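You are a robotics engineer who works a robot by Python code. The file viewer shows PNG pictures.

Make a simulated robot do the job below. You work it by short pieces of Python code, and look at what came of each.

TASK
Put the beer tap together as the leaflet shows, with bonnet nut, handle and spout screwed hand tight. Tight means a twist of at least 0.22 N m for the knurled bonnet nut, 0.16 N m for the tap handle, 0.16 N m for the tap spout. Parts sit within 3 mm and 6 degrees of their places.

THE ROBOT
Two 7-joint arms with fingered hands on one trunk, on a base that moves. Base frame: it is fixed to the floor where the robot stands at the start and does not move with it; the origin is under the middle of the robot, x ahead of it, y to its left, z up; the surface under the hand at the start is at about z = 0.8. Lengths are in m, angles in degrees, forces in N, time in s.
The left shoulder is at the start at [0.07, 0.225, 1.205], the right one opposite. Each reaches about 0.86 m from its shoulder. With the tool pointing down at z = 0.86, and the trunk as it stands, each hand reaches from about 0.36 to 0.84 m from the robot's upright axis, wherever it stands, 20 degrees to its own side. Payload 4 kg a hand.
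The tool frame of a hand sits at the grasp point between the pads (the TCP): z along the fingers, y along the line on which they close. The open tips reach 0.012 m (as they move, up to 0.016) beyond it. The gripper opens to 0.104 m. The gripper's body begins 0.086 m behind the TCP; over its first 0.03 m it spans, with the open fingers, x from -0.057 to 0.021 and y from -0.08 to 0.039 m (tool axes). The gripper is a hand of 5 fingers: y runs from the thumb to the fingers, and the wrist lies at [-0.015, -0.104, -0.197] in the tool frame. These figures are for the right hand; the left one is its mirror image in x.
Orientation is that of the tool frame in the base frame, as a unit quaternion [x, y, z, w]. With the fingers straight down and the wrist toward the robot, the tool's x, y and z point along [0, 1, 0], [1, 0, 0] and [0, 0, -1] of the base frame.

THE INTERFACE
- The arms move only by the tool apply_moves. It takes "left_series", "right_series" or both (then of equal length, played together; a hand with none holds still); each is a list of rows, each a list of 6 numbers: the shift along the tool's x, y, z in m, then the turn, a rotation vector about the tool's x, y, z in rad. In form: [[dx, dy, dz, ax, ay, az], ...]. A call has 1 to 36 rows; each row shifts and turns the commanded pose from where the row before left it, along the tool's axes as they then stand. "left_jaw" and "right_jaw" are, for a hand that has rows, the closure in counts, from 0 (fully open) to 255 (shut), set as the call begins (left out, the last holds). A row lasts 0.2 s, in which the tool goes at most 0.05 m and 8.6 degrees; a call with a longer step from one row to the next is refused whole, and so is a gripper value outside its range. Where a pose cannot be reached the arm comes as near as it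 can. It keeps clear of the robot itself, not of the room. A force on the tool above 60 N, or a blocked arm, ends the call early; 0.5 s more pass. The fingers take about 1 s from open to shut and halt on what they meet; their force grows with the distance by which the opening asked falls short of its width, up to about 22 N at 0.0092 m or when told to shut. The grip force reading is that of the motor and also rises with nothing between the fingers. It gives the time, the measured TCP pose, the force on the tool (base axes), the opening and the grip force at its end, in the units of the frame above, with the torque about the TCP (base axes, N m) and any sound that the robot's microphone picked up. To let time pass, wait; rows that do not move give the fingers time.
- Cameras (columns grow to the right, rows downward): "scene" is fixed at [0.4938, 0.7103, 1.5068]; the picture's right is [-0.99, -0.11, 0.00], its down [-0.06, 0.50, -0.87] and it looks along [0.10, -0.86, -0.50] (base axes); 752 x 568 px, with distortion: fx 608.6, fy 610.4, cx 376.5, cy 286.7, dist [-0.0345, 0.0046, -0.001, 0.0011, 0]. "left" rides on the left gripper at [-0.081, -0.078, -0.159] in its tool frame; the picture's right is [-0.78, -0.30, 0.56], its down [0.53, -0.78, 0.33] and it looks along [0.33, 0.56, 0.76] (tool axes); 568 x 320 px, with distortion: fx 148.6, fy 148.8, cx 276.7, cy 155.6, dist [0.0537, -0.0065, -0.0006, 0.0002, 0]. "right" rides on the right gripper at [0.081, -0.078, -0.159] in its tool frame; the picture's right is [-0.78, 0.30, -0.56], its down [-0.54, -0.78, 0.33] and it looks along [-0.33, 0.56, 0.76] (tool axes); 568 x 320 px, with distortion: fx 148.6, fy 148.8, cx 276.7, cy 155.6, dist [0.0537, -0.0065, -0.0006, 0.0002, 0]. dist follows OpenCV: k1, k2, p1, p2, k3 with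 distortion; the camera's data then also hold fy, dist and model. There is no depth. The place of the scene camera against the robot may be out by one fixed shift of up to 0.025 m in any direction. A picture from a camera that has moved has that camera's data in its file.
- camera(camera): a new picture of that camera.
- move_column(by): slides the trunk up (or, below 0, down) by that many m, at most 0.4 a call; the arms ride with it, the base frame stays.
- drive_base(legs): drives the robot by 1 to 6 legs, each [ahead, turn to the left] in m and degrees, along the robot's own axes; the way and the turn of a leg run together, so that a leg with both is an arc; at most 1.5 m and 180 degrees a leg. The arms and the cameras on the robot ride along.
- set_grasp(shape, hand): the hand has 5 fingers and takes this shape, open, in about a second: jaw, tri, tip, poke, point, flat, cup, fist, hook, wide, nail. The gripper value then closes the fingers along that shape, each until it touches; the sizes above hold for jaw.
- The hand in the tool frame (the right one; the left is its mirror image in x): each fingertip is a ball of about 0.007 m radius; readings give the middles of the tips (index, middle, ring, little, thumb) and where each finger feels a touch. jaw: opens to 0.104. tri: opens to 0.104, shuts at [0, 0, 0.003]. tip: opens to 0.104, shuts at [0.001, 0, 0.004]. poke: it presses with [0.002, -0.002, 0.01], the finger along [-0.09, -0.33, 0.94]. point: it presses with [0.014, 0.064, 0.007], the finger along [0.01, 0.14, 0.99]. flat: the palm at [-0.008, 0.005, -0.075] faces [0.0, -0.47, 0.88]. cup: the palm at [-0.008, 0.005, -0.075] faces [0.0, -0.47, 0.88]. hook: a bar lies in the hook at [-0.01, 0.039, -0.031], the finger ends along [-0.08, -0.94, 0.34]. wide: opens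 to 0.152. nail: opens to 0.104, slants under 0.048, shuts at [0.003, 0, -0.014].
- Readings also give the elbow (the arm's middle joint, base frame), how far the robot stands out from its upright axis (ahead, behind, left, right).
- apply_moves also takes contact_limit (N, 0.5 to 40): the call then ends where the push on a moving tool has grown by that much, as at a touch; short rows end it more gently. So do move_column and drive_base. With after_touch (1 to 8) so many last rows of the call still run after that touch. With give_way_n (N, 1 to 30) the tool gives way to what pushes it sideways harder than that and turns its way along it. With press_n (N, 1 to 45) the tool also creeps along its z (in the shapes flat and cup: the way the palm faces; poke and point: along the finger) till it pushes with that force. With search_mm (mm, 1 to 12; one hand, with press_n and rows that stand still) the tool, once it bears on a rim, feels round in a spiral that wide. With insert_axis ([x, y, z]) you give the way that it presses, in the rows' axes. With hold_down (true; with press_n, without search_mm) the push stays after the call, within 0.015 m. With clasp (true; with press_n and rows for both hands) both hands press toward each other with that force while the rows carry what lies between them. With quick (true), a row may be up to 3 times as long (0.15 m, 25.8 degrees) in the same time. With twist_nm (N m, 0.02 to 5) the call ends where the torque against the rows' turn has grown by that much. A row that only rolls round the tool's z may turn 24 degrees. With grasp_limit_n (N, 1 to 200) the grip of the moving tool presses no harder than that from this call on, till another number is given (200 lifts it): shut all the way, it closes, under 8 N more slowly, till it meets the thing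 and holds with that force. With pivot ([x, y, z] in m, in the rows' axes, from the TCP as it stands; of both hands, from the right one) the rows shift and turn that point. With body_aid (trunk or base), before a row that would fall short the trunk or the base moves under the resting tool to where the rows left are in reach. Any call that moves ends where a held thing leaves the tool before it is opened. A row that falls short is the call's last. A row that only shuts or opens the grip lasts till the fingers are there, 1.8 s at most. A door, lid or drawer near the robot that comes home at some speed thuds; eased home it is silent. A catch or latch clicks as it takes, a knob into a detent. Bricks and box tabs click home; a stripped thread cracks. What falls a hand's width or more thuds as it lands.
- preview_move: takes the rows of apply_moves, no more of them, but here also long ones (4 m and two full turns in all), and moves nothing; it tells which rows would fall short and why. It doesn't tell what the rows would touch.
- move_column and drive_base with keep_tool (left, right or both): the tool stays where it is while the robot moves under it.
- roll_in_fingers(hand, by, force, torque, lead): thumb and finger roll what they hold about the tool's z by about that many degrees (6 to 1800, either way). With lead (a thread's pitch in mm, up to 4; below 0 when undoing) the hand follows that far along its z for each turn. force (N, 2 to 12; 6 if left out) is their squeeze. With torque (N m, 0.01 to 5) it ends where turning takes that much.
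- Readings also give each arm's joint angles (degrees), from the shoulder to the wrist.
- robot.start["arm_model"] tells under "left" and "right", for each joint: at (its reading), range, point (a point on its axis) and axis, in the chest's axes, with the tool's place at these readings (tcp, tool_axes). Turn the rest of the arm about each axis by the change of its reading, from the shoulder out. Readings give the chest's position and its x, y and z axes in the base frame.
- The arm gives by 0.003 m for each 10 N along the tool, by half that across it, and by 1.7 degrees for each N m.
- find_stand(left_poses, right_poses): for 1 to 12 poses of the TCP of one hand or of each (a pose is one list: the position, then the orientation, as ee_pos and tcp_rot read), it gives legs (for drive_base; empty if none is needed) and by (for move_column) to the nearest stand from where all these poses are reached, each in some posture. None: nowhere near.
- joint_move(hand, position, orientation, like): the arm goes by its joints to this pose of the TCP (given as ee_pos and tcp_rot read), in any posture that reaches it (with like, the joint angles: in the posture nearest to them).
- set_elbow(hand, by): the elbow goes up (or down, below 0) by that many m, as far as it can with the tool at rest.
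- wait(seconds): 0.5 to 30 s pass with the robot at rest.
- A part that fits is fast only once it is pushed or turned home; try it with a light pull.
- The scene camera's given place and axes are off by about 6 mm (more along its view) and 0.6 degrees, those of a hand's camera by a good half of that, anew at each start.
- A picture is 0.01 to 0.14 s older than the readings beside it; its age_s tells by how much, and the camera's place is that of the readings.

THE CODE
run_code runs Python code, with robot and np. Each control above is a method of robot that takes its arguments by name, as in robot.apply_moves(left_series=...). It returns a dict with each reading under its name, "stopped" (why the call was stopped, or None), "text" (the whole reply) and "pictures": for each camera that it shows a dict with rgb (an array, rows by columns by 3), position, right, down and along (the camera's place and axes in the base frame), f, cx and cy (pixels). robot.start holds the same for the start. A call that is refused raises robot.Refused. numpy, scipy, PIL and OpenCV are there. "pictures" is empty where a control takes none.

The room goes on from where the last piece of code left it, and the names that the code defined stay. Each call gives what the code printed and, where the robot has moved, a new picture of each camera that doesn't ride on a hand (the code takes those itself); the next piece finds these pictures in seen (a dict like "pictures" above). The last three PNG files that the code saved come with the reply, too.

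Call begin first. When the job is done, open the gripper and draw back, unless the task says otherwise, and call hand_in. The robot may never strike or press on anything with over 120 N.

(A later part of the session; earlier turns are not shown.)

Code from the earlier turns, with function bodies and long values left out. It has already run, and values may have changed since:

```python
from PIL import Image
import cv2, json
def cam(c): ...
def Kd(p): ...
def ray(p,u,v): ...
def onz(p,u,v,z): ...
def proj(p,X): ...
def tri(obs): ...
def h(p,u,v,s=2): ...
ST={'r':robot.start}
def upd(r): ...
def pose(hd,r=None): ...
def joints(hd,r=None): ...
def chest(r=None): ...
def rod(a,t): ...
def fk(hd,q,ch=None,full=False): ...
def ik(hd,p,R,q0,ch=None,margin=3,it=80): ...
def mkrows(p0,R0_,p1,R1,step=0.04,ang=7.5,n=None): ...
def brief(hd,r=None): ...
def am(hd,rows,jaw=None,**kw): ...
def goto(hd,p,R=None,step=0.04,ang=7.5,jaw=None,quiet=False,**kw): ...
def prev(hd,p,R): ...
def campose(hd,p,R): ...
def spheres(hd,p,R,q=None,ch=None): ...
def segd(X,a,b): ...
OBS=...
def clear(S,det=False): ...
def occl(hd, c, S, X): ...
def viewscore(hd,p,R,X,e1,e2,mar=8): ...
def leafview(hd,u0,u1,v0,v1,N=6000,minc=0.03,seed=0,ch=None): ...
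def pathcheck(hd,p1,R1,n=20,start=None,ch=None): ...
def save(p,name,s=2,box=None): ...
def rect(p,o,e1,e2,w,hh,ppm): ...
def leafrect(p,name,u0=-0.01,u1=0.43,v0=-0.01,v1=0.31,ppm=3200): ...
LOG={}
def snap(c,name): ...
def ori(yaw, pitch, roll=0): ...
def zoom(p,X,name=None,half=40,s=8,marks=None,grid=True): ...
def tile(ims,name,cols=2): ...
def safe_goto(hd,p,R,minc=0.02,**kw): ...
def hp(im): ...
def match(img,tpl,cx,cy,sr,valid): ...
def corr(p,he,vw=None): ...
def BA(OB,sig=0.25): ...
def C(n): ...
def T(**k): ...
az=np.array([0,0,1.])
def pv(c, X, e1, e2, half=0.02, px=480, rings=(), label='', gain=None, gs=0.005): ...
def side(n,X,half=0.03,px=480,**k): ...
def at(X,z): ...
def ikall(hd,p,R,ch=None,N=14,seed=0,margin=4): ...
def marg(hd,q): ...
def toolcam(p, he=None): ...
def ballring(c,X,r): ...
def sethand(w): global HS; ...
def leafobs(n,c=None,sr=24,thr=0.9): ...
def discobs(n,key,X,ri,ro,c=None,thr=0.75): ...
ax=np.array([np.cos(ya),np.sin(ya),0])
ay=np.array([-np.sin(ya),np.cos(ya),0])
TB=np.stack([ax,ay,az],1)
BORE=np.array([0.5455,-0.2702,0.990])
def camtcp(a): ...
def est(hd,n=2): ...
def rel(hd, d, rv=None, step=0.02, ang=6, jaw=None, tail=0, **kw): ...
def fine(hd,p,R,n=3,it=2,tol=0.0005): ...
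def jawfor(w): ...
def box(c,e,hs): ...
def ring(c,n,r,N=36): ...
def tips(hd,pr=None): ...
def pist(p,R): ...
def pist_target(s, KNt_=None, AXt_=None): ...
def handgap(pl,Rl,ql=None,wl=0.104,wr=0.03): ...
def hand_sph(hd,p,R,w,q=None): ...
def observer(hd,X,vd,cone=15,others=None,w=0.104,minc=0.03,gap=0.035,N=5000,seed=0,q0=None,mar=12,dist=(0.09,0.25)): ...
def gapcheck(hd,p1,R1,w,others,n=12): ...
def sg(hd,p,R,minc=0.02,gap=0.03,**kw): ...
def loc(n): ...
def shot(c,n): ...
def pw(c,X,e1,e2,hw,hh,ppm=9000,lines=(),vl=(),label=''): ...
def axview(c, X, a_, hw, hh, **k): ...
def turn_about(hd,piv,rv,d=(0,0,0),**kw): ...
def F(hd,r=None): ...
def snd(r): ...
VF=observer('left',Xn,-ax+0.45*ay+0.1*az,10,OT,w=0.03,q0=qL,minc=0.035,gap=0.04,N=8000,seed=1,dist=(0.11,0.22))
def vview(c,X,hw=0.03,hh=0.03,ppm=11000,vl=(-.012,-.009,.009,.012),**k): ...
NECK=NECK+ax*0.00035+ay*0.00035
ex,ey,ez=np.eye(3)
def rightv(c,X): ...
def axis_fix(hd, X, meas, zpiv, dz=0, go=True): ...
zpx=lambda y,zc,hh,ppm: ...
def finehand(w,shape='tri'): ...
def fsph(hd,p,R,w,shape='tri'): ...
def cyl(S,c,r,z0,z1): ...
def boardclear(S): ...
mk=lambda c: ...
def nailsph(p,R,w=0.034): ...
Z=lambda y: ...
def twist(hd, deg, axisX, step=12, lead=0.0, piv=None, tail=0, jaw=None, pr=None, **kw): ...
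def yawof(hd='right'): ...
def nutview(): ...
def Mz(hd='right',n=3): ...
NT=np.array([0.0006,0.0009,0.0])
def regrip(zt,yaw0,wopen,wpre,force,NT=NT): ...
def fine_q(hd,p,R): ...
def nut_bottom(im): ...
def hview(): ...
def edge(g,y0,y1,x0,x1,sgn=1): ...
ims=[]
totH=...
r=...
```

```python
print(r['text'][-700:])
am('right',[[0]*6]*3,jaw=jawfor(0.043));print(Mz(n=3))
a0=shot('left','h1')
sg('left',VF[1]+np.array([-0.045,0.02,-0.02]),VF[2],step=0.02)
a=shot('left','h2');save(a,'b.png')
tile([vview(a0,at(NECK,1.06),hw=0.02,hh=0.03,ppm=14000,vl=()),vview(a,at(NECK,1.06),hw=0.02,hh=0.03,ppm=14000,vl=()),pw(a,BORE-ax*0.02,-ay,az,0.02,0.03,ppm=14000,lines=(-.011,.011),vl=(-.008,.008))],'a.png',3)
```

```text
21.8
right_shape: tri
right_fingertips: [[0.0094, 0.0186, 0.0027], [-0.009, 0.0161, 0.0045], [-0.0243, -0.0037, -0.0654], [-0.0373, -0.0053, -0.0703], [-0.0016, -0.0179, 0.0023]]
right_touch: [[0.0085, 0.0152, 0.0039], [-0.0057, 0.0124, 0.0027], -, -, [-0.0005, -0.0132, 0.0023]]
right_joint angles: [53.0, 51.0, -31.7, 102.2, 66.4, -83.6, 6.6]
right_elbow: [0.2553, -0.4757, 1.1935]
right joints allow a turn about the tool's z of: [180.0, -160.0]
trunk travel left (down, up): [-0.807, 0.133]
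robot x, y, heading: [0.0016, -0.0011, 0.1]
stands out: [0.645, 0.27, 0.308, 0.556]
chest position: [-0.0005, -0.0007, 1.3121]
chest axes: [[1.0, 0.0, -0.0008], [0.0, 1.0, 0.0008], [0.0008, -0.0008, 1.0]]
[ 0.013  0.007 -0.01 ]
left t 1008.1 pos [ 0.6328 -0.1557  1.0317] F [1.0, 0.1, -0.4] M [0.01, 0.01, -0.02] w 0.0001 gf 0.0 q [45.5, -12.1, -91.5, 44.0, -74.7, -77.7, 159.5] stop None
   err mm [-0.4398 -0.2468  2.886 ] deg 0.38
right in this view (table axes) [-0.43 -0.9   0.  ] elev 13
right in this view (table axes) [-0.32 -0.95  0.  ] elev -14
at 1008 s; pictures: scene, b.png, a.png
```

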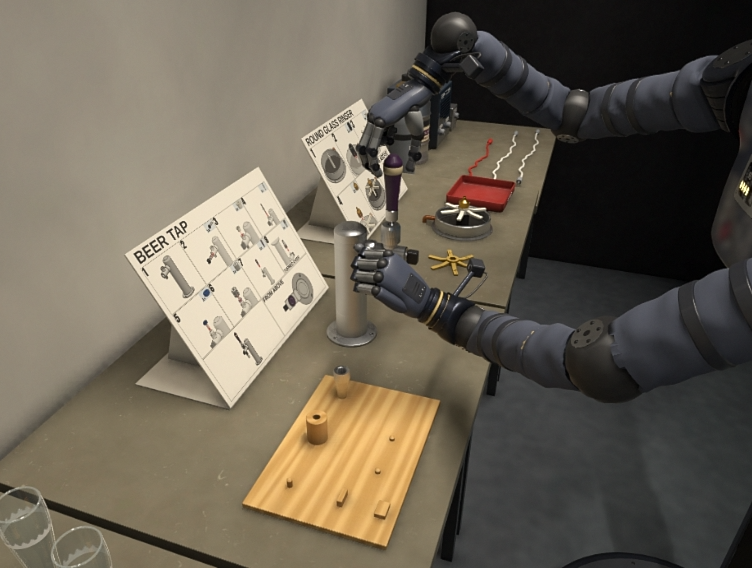

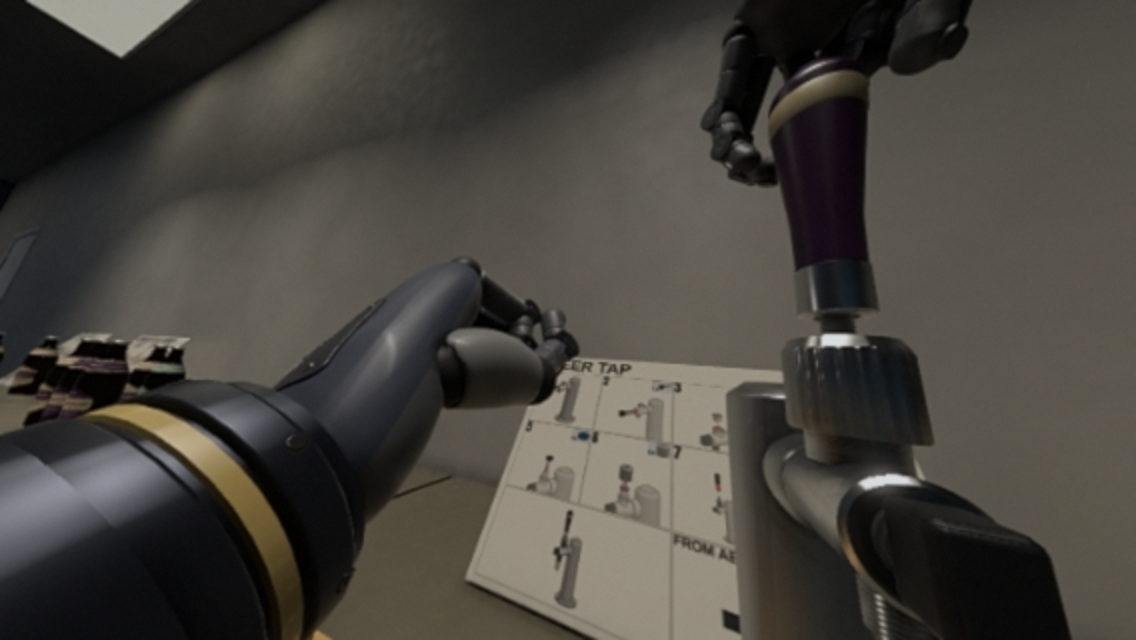

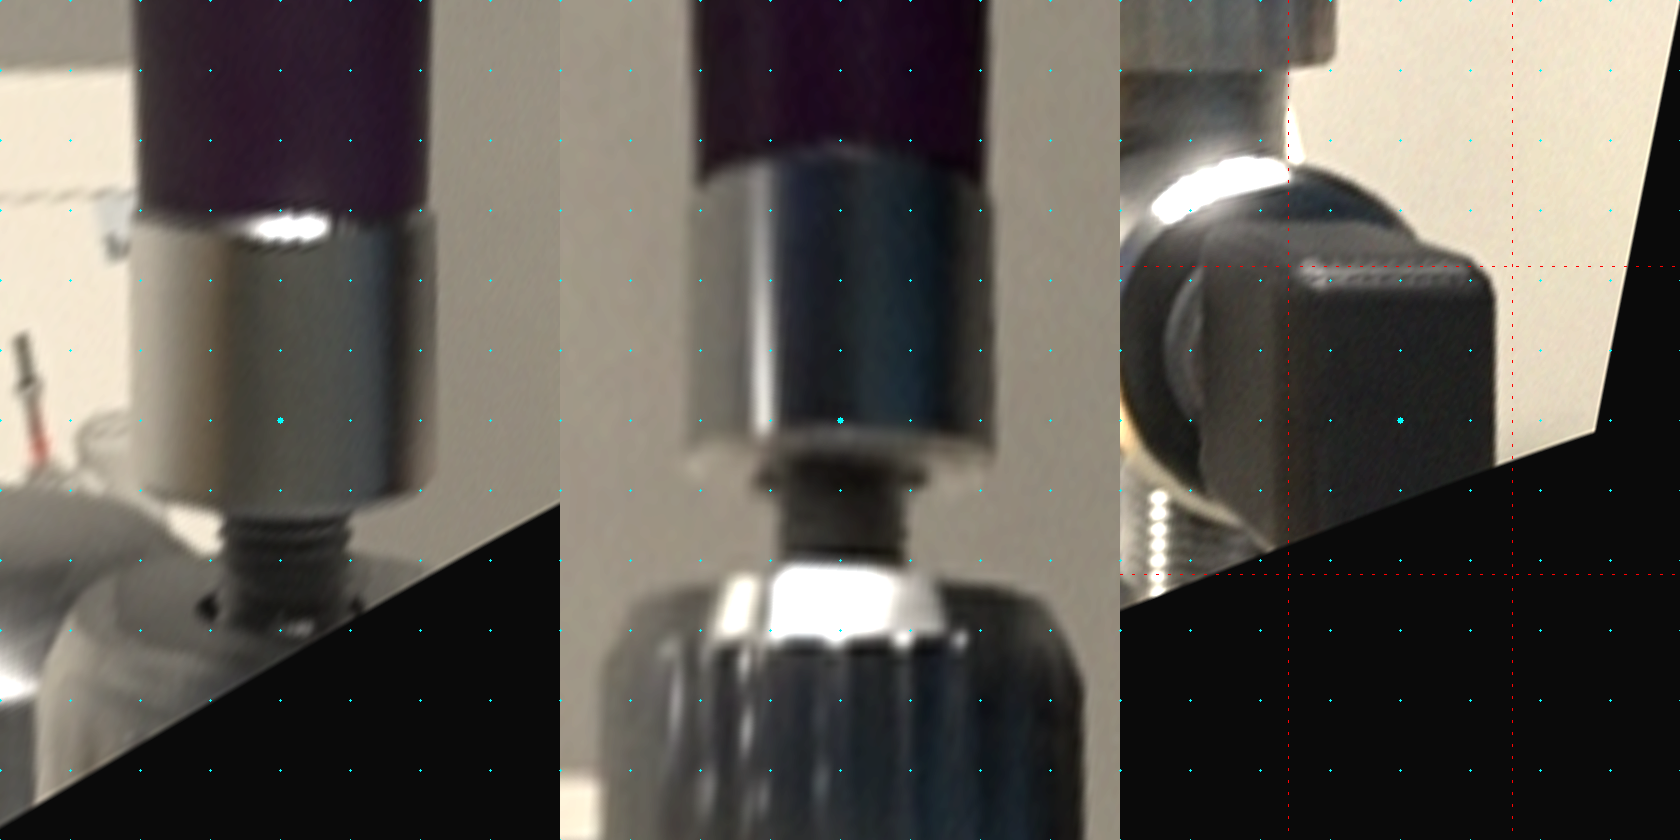

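```python
sg('left',VF[1]+np.array([-0.02,0.02,0.015]),VF[2],step=0.02,quiet=True)
def hview2():
    im=vview(shot('left','a'),at(NECK,1.06),hw=0.02,hh=0.03,ppm=14000,vl=());return im,edge(im,120,260,330,400),edge(im,420,520,150,190,-1)
def gapm(im):
    g=im.astype(float).sum(2);pr_=g[:,150:185].mean(1);return pr_
regrip(1.1495,88,0.043,0.035,200);print(Mz(n=3),F('right'))
im0=hview2()[0]
for k in range(11):
    r=twist('right',10,NECK,step=2,piv=NT,lead=0.0015,twist_nm=0.25);m=Mz(n=4);f=F('right')
    print(k,yawof(),m,f,snd(r))
    if m[2]>0.22 or r['stopped']: break
    if np.hypot(*f[:2])>1.2: rel('right',TB@np.r_[f[:2],0]*0.00018)
im1=hview2()[0];tile([im0,im1],'a.png',2)
```

```text
[0.023 0.    0.04 ] [ 0.69 -0.67  0.58]
right in this view (table axes) [-0.41 -0.91  0.  ] elev -4
0 78.3 [0.002 0.    0.152] [ 1.02 -1.64 -0.18] []
1 68.4 [-0.008  0.     0.132] [ 1.39 -1.02 -0.01] []
2 58.2 [ 0.022 -0.008  0.11 ] [ 2.61 -0.86  0.12] []
3 48.1 [-0.005 -0.018  0.1  ] [ 4.05 -2.53 -0.13] []
4 38.0 [ 0.012 -0.025  0.07 ] [ 3.75 -3.4   0.41] []
5 28.2 [ 0.002 -0.052  0.115] [ 3.78 -5.27  0.05] []
6 18.0 [-0.025  0.     0.062] [ 2.72 -7.47  0.16] []
7 7.9 [-0.01  -0.045  0.07 ] [ 2.6  -9.39  0.1 ] []
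8 -2.9 [ 0.04  -0.103 -0.058] [  7.67 -15.93  -0.11] []
9 -12.9 [ 0.068 -0.04   0.012] [  4.57 -13.98  -0.08] []
10 -22.6 [ 0.028  0.002 -0.02 ] [ 2.94 -7.9  -0.05] []
right in this view (table axes) [-0.41 -0.91  0.  ] elev -4
at 1063 s; pictures: scene, a.png
```

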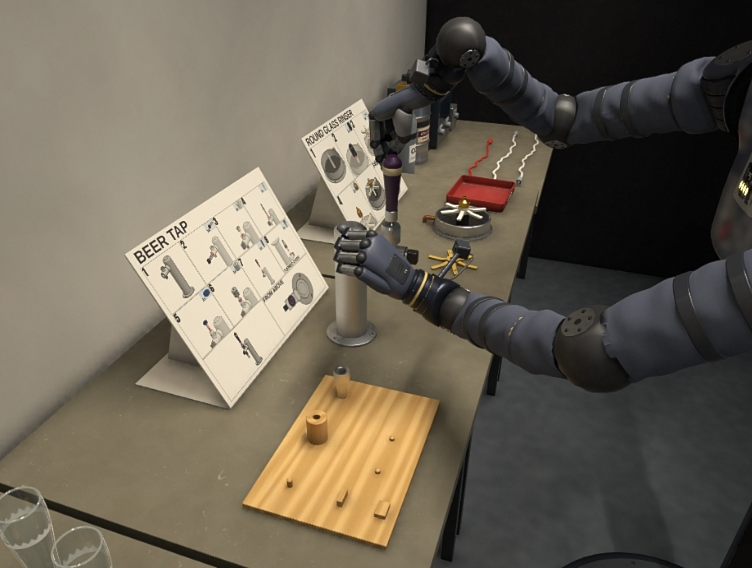

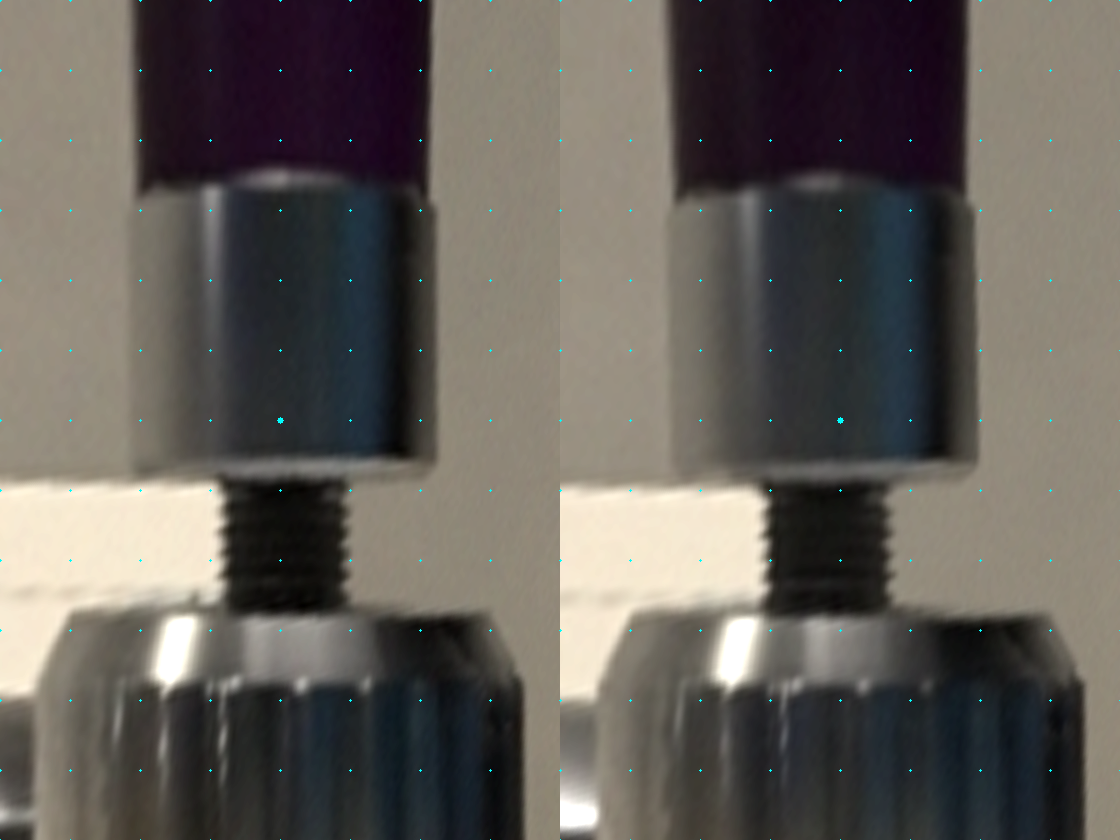

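```python
r=ST['r'];print(r['right_fingertips'],r.get('right_touch'),r['right_grip_width'],r['right_grip_force'],F('right'))
p,R=est('right',2);print('axis in tool',R.T@(at(NECK,p[2])-p),'tcp-neck',TB.T@(p-NECK))
a=shot('left','a');b=shot('scene','b');c_=snap('right','c')
i1=[vview(c,at(NECK,1.11),hw=0.03,hh=0.07,ppm=5000,vl=(-.0155,.0155)) for c in (a,b)]+[pv(toolcam(c_),np.array([0,0,-0.003]),-ey,-ex,0.035,700,rings=(0.0155,))]
am('right',[[0]*6]*3,jaw=jawfor(0.05));print(F('right'))
a=shot('left','a');b=shot('scene','b');c_=snap('right','c')
i2=[vview(c,at(NECK,1.11),hw=0.03,hh=0.07,ppm=5000,vl=(-.0155,.0155)) for c in (a,b)]+[pv(toolcam(c_),np.array([0,0,-0.003]),-ey,-ex,0.035,700,rings=(0.0155,))]
Image.fromarray(np.vstack([np.hstack(i1),np.hstack(i2)])).save('a.png')
```

```text
[[0.0069, 0.0084, 0.0044], [-0.0115, -0.0053, -0.0008], [-0.0251, -0.0043, -0.0647], [-0.0372, -0.0061, -0.0704], [-0.0008, 0.0069, -0.0029]] None 0.0 22.3 [ 2.94 -5.8   0.1 ]
axis in tool [ 0.014 -0.01  -0.   ] tcp-neck [ 0.0074 -0.0155  0.1282]
right in this view (table axes) [-0.41 -0.91  0.  ] elev -23
right in this view (table axes) [-0.96 -0.3   0.  ] elev 21
[ 1.17 -0.97  0.25]
right in this view (table axes) [-0.41 -0.91  0.  ] elev -23
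right in this view (table axes) [-0.96 -0.3   0.  ] elev 21
at 1066 s; pictures: scene, a.png
```

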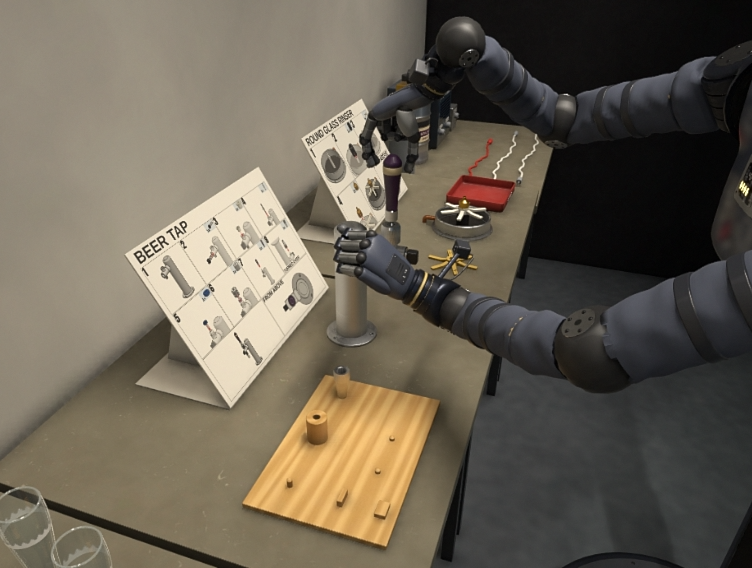

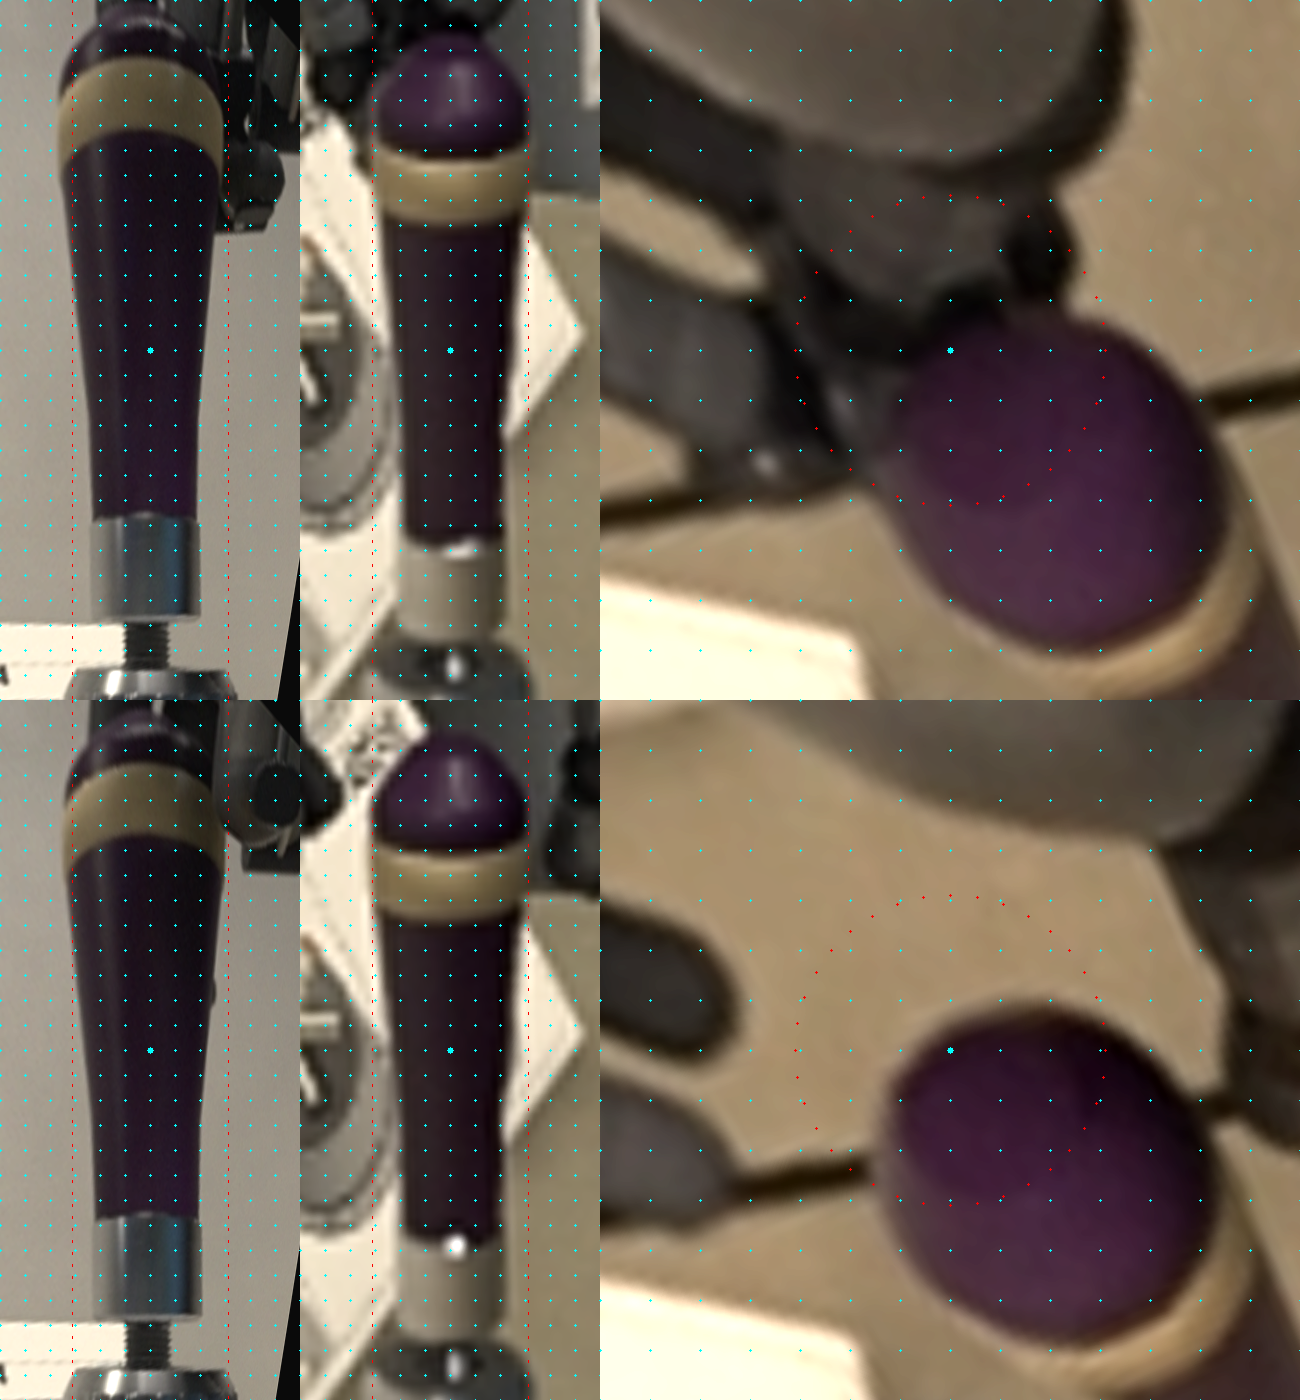

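```python
p,R=est('right',2)
rel('right',at(NECK,p[2])-p,step=0.003,tail=2);print(F('right'));rel('right',az*0.04,step=0.008)
im2=hview2()[0]
h1=vview(C('h1'),at(NECK,1.06),hw=0.02,hh=0.03,ppm=14000,vl=())
out=[]
for im in (h1,im0,im1,im2):
    c=im[440:660,180:380].astype(np.float32);c=np.clip((c-10)*1.6,0,255).astype(np.uint8);out.append(cv2.resize(c,None,fx=1.8,fy=3,interpolation=cv2.INTER_CUBIC))
tile(out,'a.png',4)
def prof(im):
    g=im.astype(float).sum(2);L=[];Rr=[]
    for y in range(490,600):
        row=g[y,180:380];bgl=row[:15].mean();bgr=row[-15:].mean();dk=row[85:110].mean()
        L.append(np.clip((row[:90]-dk)/(bgl-dk),0,1).sum());Rr.append(200-np.clip((row[110:]-dk)/(bgr-dk),0,1).sum())
    y=np.arange(490,600);o=[]
    for v in (-np.array(L),np.array(Rr)):
        v=v-np.polyval(np.polyfit(y,v,2),y);z=(v*np.hanning(len(y))*np.exp(-2j*np.pi*y/21.6)).sum();o.append((round(np.degrees(np.angle(z))),round(abs(z))))
    return o
for im in (im0,im1,im2): print(prof(im),edge(im,590,640,240,330,1),edge(im,150,220,300,360,1))
```

```text
[ 0.62 -0.05  0.29]
right in this view (table axes) [-0.41 -0.91  0.  ] elev -3
right in this view (table axes) [-0.43 -0.9   0.  ] elev 13
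[(135, 53), (124, 67)] 615.1 171.2
[(88, 48), (114, 67)] 616.1 180.3
[(139, 42), (137, 67)] 615.6 174.5
at 1070 s; pictures: scene, a.png
```

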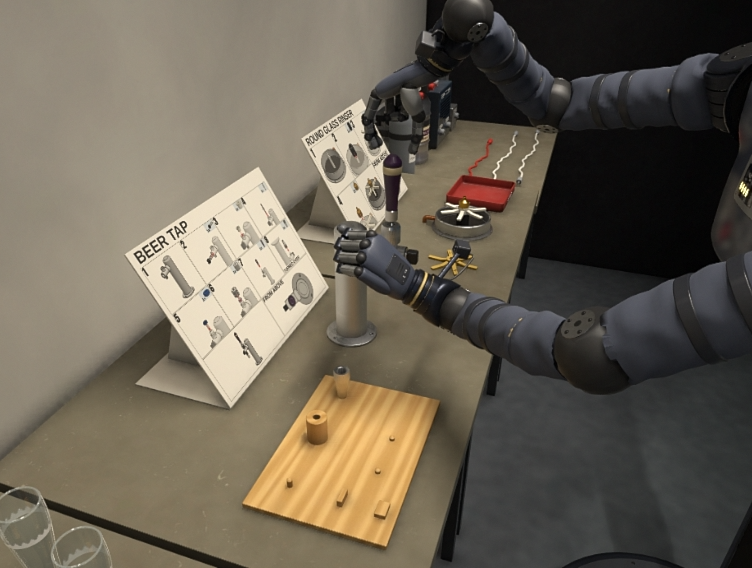

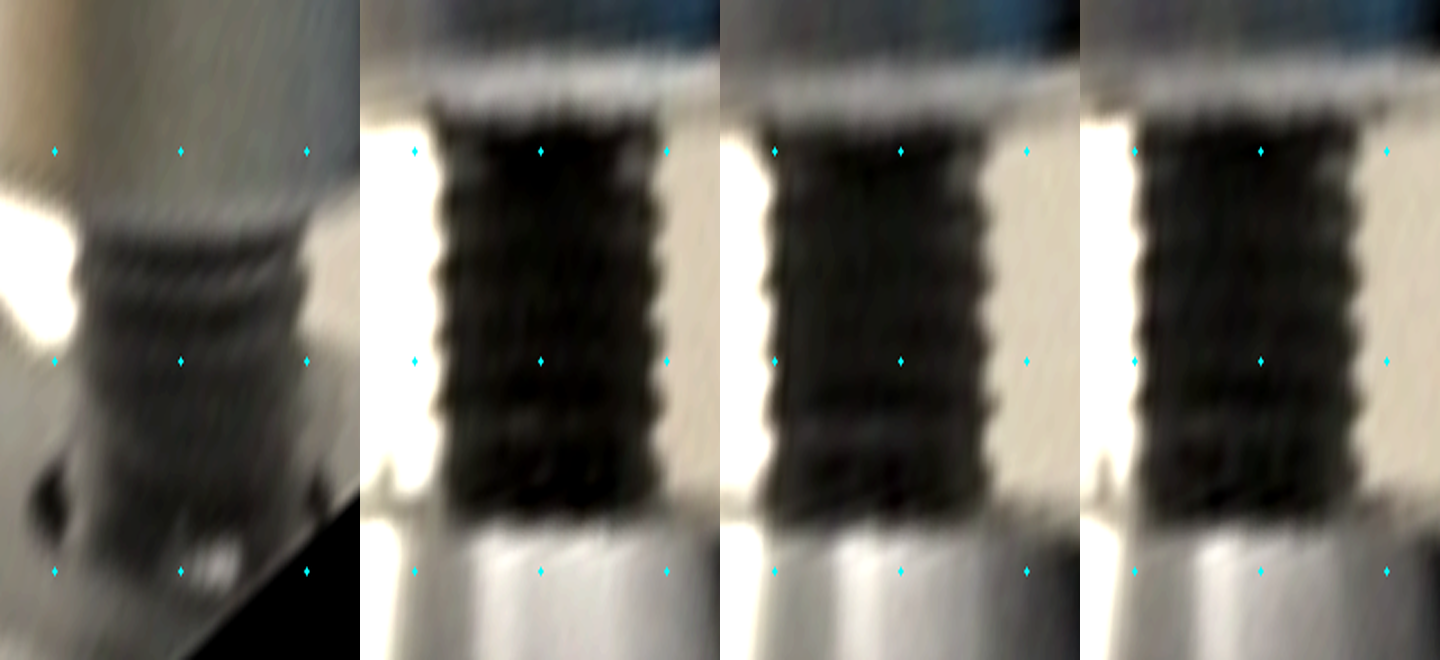

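```python
print(pose('right'), pose('left'))
print(ST['r']['text'])
```

```text
(array([ 0.5724, -0.2732,  1.1895]), array([[ 0.3749,  0.9271,  0.    ],
       [ 0.9271, -0.3749,  0.    ],
       [ 0.    ,  0.    , -1.    ]])) (array([ 0.6578, -0.1549,  1.061 ]), array([[ 0.3045,  0.2779,  0.9111],
       [ 0.7991,  0.446 , -0.4031],
       [-0.5183,  0.8508, -0.0863]]))
clock: 1070.2
left_ee_pos: [0.6578, -0.1549, 1.061]
left_tcp_rot: [0.486, 0.554, 0.202, 0.645]
left_contact_force: [0.3, -0.8, 0.5]
left_moment: [0.05, -0.02, 0.04]
left_grip_width: 0.0001
left_grip_force: 0.1
left_shape: fist
left_fingertips: [[-0.0056, -0.0051, -0.0585], [0.0099, -0.0066, -0.058], [0.0248, -0.0099, -0.0632], [0.0369, -0.0091, -0.067], [-0.02, 0.018, -0.0179]]
left_joint angles: [49.0, -11.6, -88.9, 45.5, -73.0, -74.5, 157.9]
left_elbow: [0.3112, 0.1372, 1.0995]
right_ee_pos: [0.5724, -0.2732, 1.1895]
right_tcp_rot: [0.829, 0.559, 0.0, 0.0]
right_contact_force: [-0.1, 0.1, -0.2]
right_moment: [0.02, 0.01, -0.02]
right_grip_width: 0.0518
right_grip_force: 0.0
right_shape: tri
right_fingertips: [[0.0092, 0.0328, 0.0041], [-0.0089, 0.0329, 0.0039], [-0.025, -0.0071, -0.0559], [-0.0357, -0.0077, -0.0615], [-0.0007, -0.0329, 0.0029]]
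right_joint angles: [65.0, 44.3, -41.9, 108.3, 42.7, -108.2, 58.5]
right_elbow: [0.2993, -0.4458, 1.2196]
right joints allow a turn about the tool's z of: [130.0, -190.0]
trunk travel left (down, up): [-0.806, 0.134]
robot x, y, heading: [0.0016, -0.0011, 0.1]
stands out: [0.653, 0.27, 0.308, 0.527]
chest position: [0.0005, -0.0001, 1.3106]
chest axes: [[1.0, 0.0, -0.0002], [0.0, 1.0, 0.0001], [0.0002, -0.0001, 1.0]]
at 1070 s; pictures: none, as the robot has not moved
```

```python
cl=shot('left','L70');cs=snap('scene','S70');cr=snap('right','R70')
import inspect
print(NT, OBS.keys())
```

```text
[0.0006 0.0009 0.    ] dict_keys(['tower', 'tap', 'leaf2', 'glass1', 'glass2', 'neck', 'spout', 'lever', 'stem'])
at 1070 s; pictures: none, as the robot has not moved
```

```python
save(LOG['L70'],'a.png',2.5);save(LOG['S70'],'b.png',1.6);save(LOG['R70'],'c.png',2.5)
```

```text
at 1070 s; pictures: a.png, b.png, c.png
```

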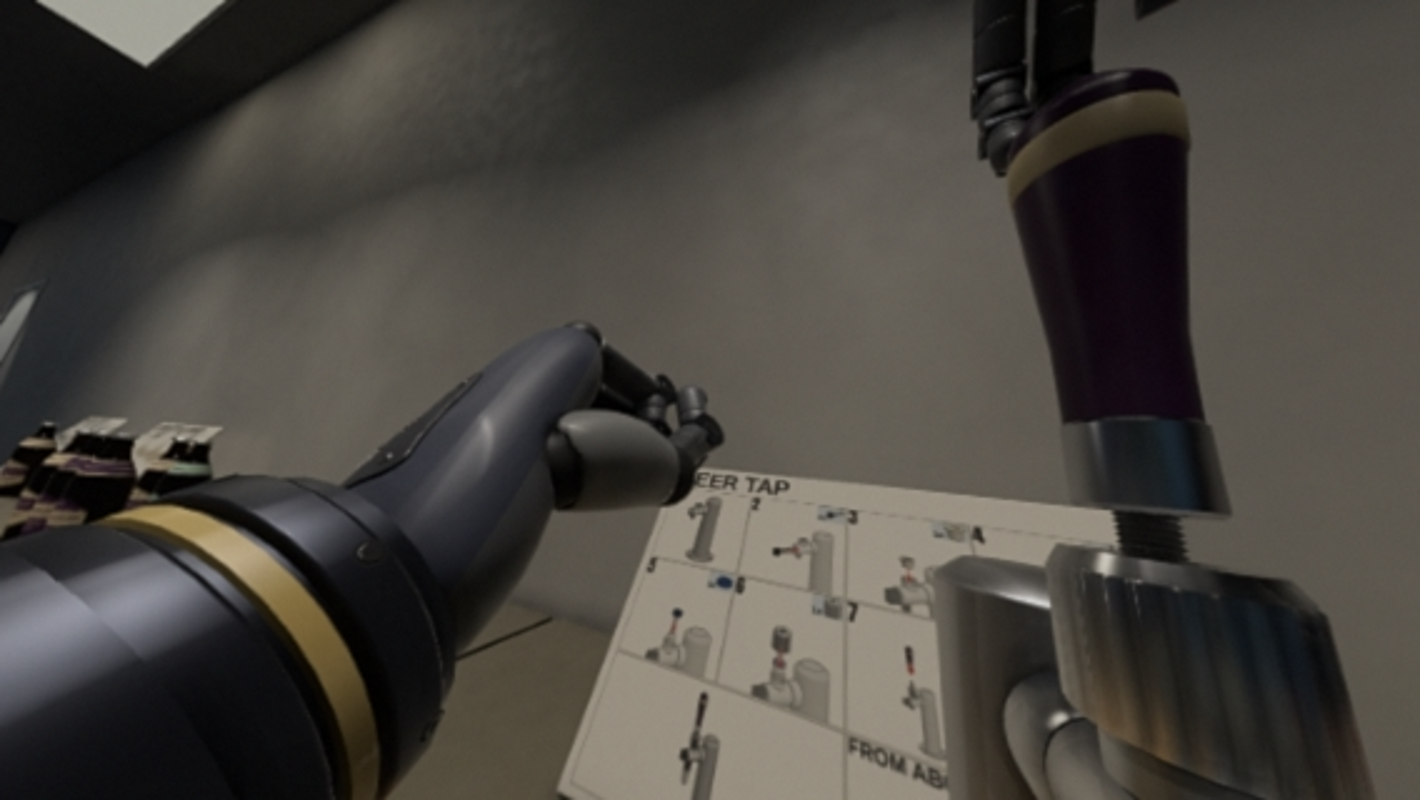

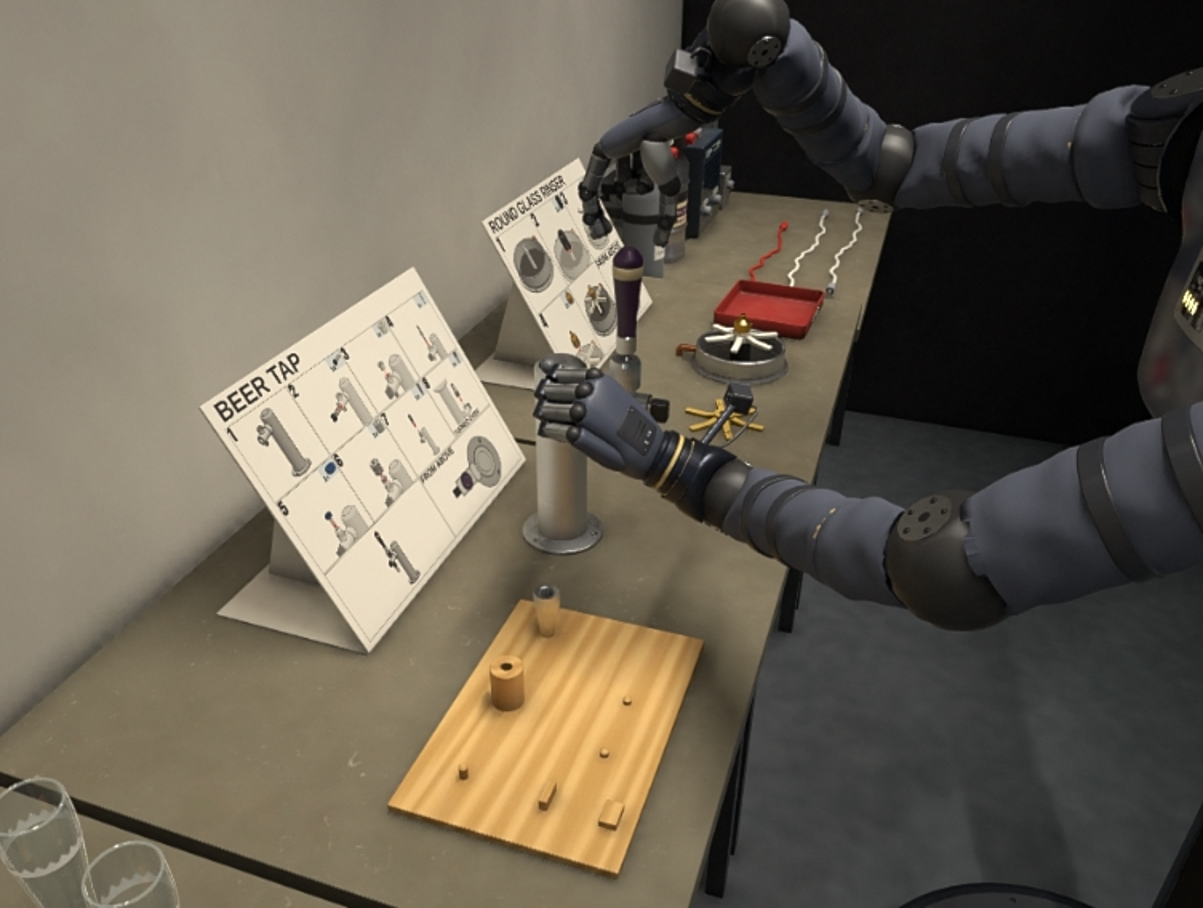

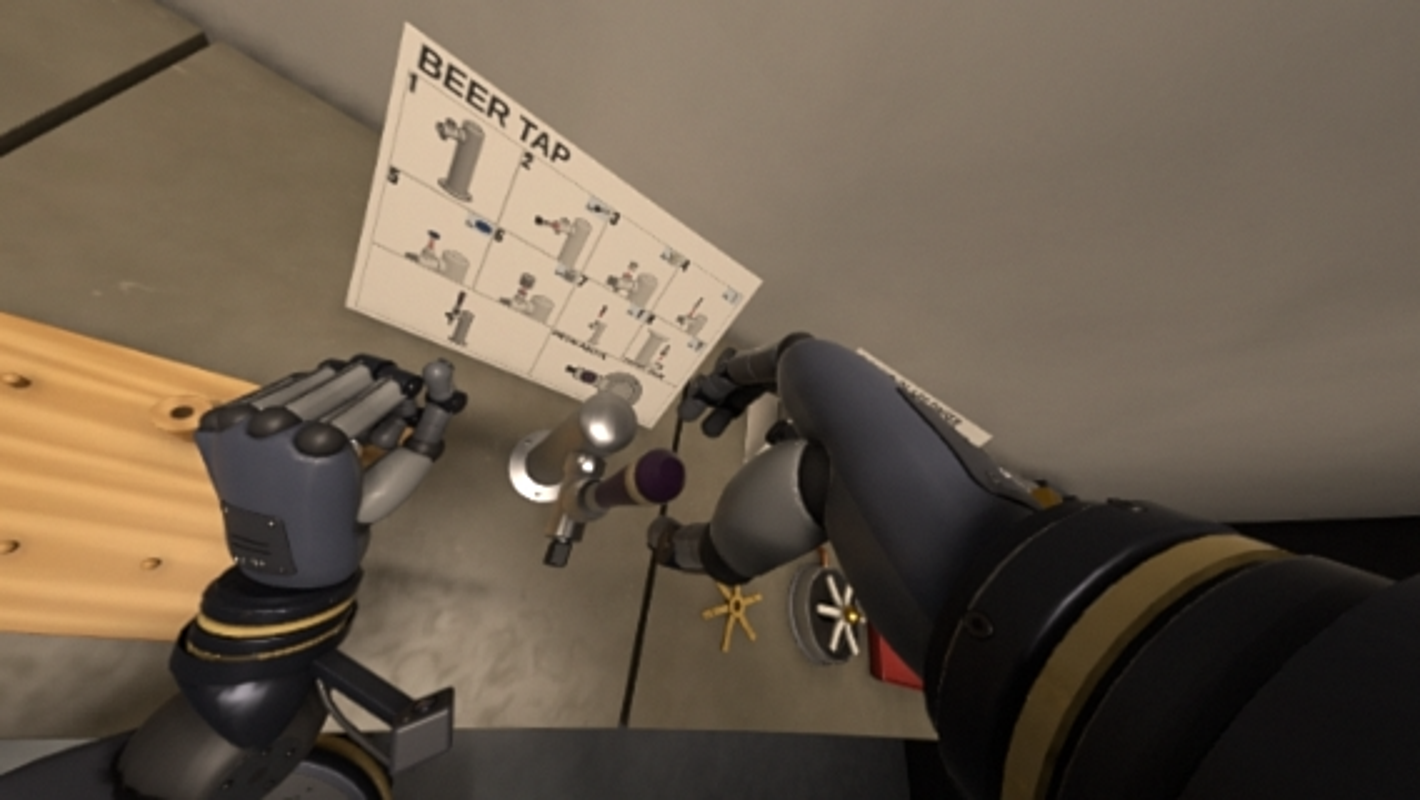

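```python
print(yawof())
R=ori(-22,0);p=at(NECK,1.152)-R@NT
goto('right',p,R,step=0.01,contact_limit=5);fine_q('right',p,R)
am('right',[[0]*6]*2,jaw=jawfor(0.036))
r=am('right',[[0]*6]*8,jaw=255,grasp_limit_n=8)
def rep(tag=''):
    r=upd(robot.wait(seconds=0.5));p,R=pose('right')
    f=np.array(r.get('right_mean force',r['right_contact_force']))
    print(tag,'z %.4f'%p[2],'w',r['right_grip_width'],'g',r['right_grip_force'],'Ftool',(R.T@f).round(1),'M',np.array(r['right_moment']),'tips',(np.array(r['right_fingertips'])[[0,1,4]]*1e3).round(1).tolist(),r.get('right_touch'))
rep('grip')
for i in range(6):
    r=am('right',[[0,0,0.001,0,0,0]]);rep(i)
    if abs(F('right')[2])>13: break
```

```text
-22.0
right t 1072.2 pos [ 0.5738 -0.2756  1.1524] F [0.7, 0.1, 0.1] M [0.0, -0.01, -0.02] w 0.0518 gf 0.1 q [60.3, 46.0, -43.5, 109.2, 40.6, -103.3, 60.0] stop None
   err mm [0.1413 0.8539 0.4   ] deg 0.02
grip z 1.1516 w 0.0252 g 5.8 Ftool [-0.6  0.2 -0.1] M [-0.02  0.01 -0.03] tips [[9.0, 19.2, 3.4], [-9.1, 16.9, 4.1], [0.0, -22.2, 3.3]] [[0.008, 0.014, 0.0044], [-0.0065, 0.0134, 0.003], None, None, [0.0004, -0.0164, 0.0025]]
0 z 1.1514 w 0.0252 g 5.4 Ftool [-0.6 -0.   0.1] M [ 0.01 -0.02 -0.01] tips [[9.0, 19.2, 3.4], [-9.1, 16.9, 4.1], [0.0, -22.2, 3.3]] [[0.0079, 0.014, 0.0049], [-0.0067, 0.012, 0.0032], None, None, [0.0001, -0.0158, 0.002]]
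1 z 1.1509 w 0.0252 g 7.9 Ftool [-0.7  1.5 -2. ] M [-0.04  0.01 -0.01] tips [[8.7, 18.2, 3.9], [-9.1, 16.9, 4.1], [-0.1, -21.0, 3.3]] [[0.0075, 0.0144, 0.0042], [-0.0064, 0.0128, 0.0033], None, None, [0.0003, -0.0144, 0.0025]]
2 z 1.1508 w 0.0252 g 8.2 Ftool [-0.7  1.  -3. ] M [ 0.    0.01 -0.01] tips [[8.7, 18.2, 3.9], [-9.1, 16.9, 4.1], [-0.1, -21.0, 3.3]] [[0.0084, 0.0142, 0.0043], [-0.0047, 0.0131, 0.0033], None, None, [-0.0001, -0.015, 0.0024]]
3 z 1.1514 w 0.0252 g 8.5 Ftool [-0.5  0.8 -3.9] M [ 0.01  0.02 -0.02] tips [[8.7, 18.2, 3.9], [-9.1, 16.9, 4.1], [-0.1, -21.0, 3.3]] [[0.0088, 0.0136, 0.0037], [-0.0058, 0.0128, 0.0025], None, None, [-0.0002, -0.0154, 0.0018]]
4 z 1.1511 w 0.0252 g 7.5 Ftool [-0.9  1.3 -5.6] M [ 0.    0.01 -0.05] tips [[8.7, 18.2, 3.9], [-9.1, 16.9, 4.1], [-0.1, -21.0, 3.3]] [[0.0088, 0.0139, 0.0026], [-0.0061, 0.0135, 0.0029], None, None, [-0.0002, -0.0153, 0.0022]]
5 z 1.1502 w 0.0252 g 7.8 Ftool [-1.7  1.4 -6.1] M [ 0.03 -0.03 -0.01] tips [[8.7, 18.2, 3.9], [-9.1, 16.9, 4.1], [-0.1, -21.0, 3.3]] [[0.0078, 0.0143, 0.0036], [-0.0061, 0.0128, 0.0026], None, None, [0.0006, -0.0148, 0.0018]]
at 1083 s; pictures: scene
```

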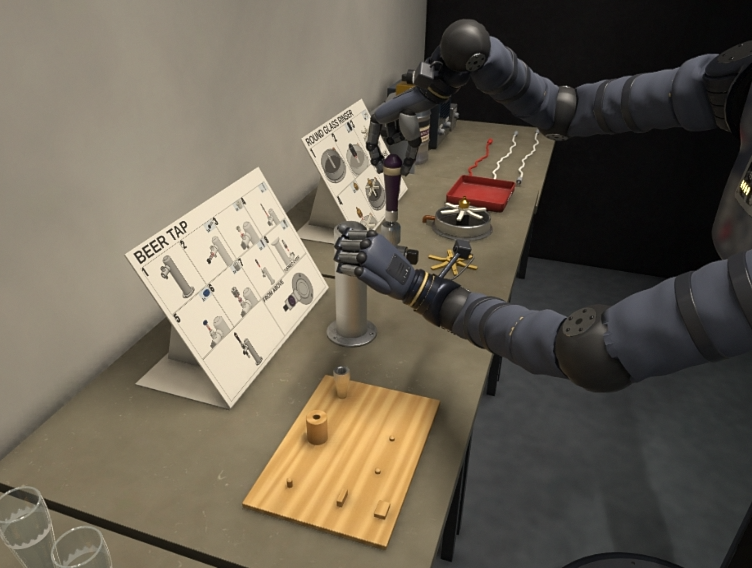

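```python
for i in range(6):
    r=am('right',[[0,0,0.0015,0,0,0]]);rep(i)
    if abs(F('right')[2])>15 or pose('right')[0][2]<1.146: break
```

```text
0 z 1.1498 w 0.0252 g 8.2 Ftool [-1.   1.1 -6.7] M [ 0.   -0.02  0.01] tips [[8.7, 18.2, 3.9], [-9.1, 16.9, 4.1], [-0.1, -21.0, 3.3]] [[0.008, 0.0127, 0.0026], [-0.0066, 0.0129, 0.0032], None, None, [-0.0001, -0.0149, 0.0022]]
1 z 1.1479 w 0.0252 g 7.9 Ftool [-1.   0.6 -6.3] M [ 0.01 -0.04 -0.02] tips [[8.7, 18.2, 3.9], [-8.9, 17.0, 2.8], [-0.1, -21.0, 3.3]] [[0.007, 0.0131, 0.0035], [-0.0057, 0.0111, 0.0029], None, None, [0.0006, -0.0148, 0.0022]]
2 z 1.1450 w 0.025 g 8.4 Ftool [-1.2  0.9 -5.9] M [ 0.   -0.01 -0.02] tips [[8.7, 18.2, 3.9], [-8.9, 17.0, 2.8], [0.6, -21.5, 2.0]] [[0.0072, 0.013, 0.0032], [-0.0056, 0.0128, 0.0029], None, None, [-0.0005, -0.0145, 0.0023]]
at 1086 s; pictures: scene
```

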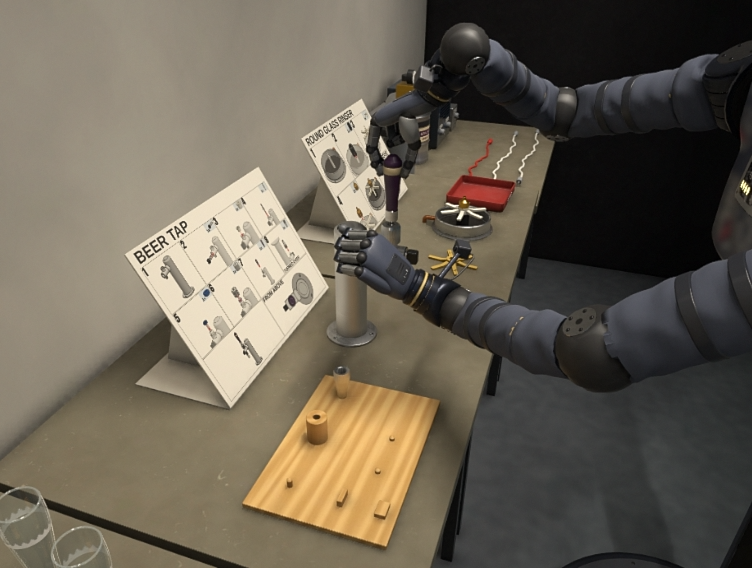

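```python
def Mavg(hd='right',n=6):
    out=[]
    for i in range(n): r=upd(robot.wait(seconds=0.5));out.append(np.r_[r[hd+'_moment'],r.get(hd+'_mean force',r[hd+'_contact_force'])])
    m=np.mean(out,0);return m[:3],m[3:]
def rep2(tag='',n=4):
    m,f=Mavg('right',n);r=ST['r'];p,R=pose('right');mz=m[2]+np.cross(p-at(NECK,p[2]),f)[2]
    tc=[None if t is None else (np.array(t)*1e3).round(0).tolist() for t in (r.get('right_touch') or [])]
    print(tag,'yaw %.1f z %.4f'%(yawof(),p[2]),'w',r['right_grip_width'],'g',r['right_grip_force'],'Ftool',(R.T@f).round(1),'Mz %.3f axis %.3f'%(m[2],mz),'tips',(np.array(r['right_fingertips'])[[0,1,4]]*1e3).round(1).tolist(),[t for t in tc if t])
    return mz
am('right',[[0]*6]*2,jaw=jawfor(0.042))
R=ori(-5,0);p=at(NECK,1.151)-R@np.array([0,-0.0005,0])
goto('right',p,R,step=0.01,quiet=True);fine_q('right',p,R)
rep2('open')
am('right',[[0]*6]*2,jaw=jawfor(0.034))
r=am('right',[[0]*6]*8,jaw=255,grasp_limit_n=200)
rep2('grip');h0=snap('left','H0')
for i in range(6):
    r=twist('right',4,NECK,step=4,piv=np.array([0,-0.0005,0]),twist_nm=0.3)
    m=rep2(i)
    if m>0.24: break
h1=snap('left','H1')
```

```text
open yaw -4.9 z 1.1502 w 0.0427 g 0.0 Ftool [0.  0.1 0.1] Mz 0.003 axis 0.002 tips [[9.6, 27.8, 3.9], [-9.6, 28.1, 3.7], [0.2, -29.1, 3.2]] []
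grip yaw -4.9 z 1.1497 w 0.021 g 21.4 Ftool [ 0.1 -2.   0. ] Mz 0.020 axis 0.023 tips [[9.0, 18.0, 4.3], [-11.0, 17.5, 2.8], [0.1, -18.9, 2.8]] [[7.0, 15.0, 4.0], [-7.0, 14.0, 3.0], [0.0, -14.0, 3.0]]
0 yaw -8.8 z 1.1498 w 0.0206 g 21.9 Ftool [ 0.4 -1.7 -0.1] Mz 0.055 axis 0.056 tips [[9.0, 18.0, 4.3], [-7.8, 17.5, 4.1], [-0.5, -19.2, 2.5]] [[6.0, 14.0, 4.0], [-5.0, 15.0, 3.0], [0.0, -14.0, 3.0]]
1 yaw -12.7 z 1.1498 w 0.0199 g 21.8 Ftool [ 0.  -1.6 -0. ] Mz 0.165 axis 0.166 tips [[9.0, 18.0, 4.3], [-7.8, 17.5, 4.1], [0.0, -19.5, 3.9]] [[8.0, 14.0, 3.0], [-7.0, 16.0, 2.0], [-0.0, -14.0, 4.0]]
2 yaw -16.7 z 1.1498 w 0.02 g 21.9 Ftool [-0.8 -1.2  0.1] Mz 0.165 axis 0.165 tips [[9.0, 18.0, 4.3], [-8.9, 17.6, 3.3], [1.3, -19.2, 2.6]] [[9.0, 14.0, 4.0], [-8.0, 15.0, 3.0], [2.0, -14.0, 3.0]]
3 yaw -20.5 z 1.1498 w 0.0199 g 22.1 Ftool [-0.6 -1.3 -0.1] Mz 0.150 axis 0.150 tips [[9.0, 18.0, 4.3], [-9.1, 16.8, 2.5], [0.6, -18.8, 2.9]] [[8.0, 13.0, 4.0], [-7.0, 14.0, 2.0], [1.0, -14.0, 4.0]]
4 yaw -24.7 z 1.1498 w 0.0198 g 22.1 Ftool [-0.5 -0.9 -0. ] Mz 0.180 axis 0.180 tips [[9.0, 18.0, 4.3], [-8.8, 17.8, 2.3], [-1.4, -19.2, 2.6]] [[7.0, 13.0, 4.0], [-6.0, 13.0, 3.0], [-0.0, -14.0, 3.0]]
5 yaw -28.4 z 1.1497 w 0.0198 g 22.2 Ftool [-0.6 -1.   0. ] Mz 0.230 axis 0.230 tips [[9.0, 18.0, 4.3], [-8.8, 17.8, 2.3], [0.0, -18.8, 3.0]] [[7.0, 14.0, 3.0], [-8.0, 14.0, 3.0], [-0.0, -15.0, 4.0]]
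at 1115 s; pictures: scene
```

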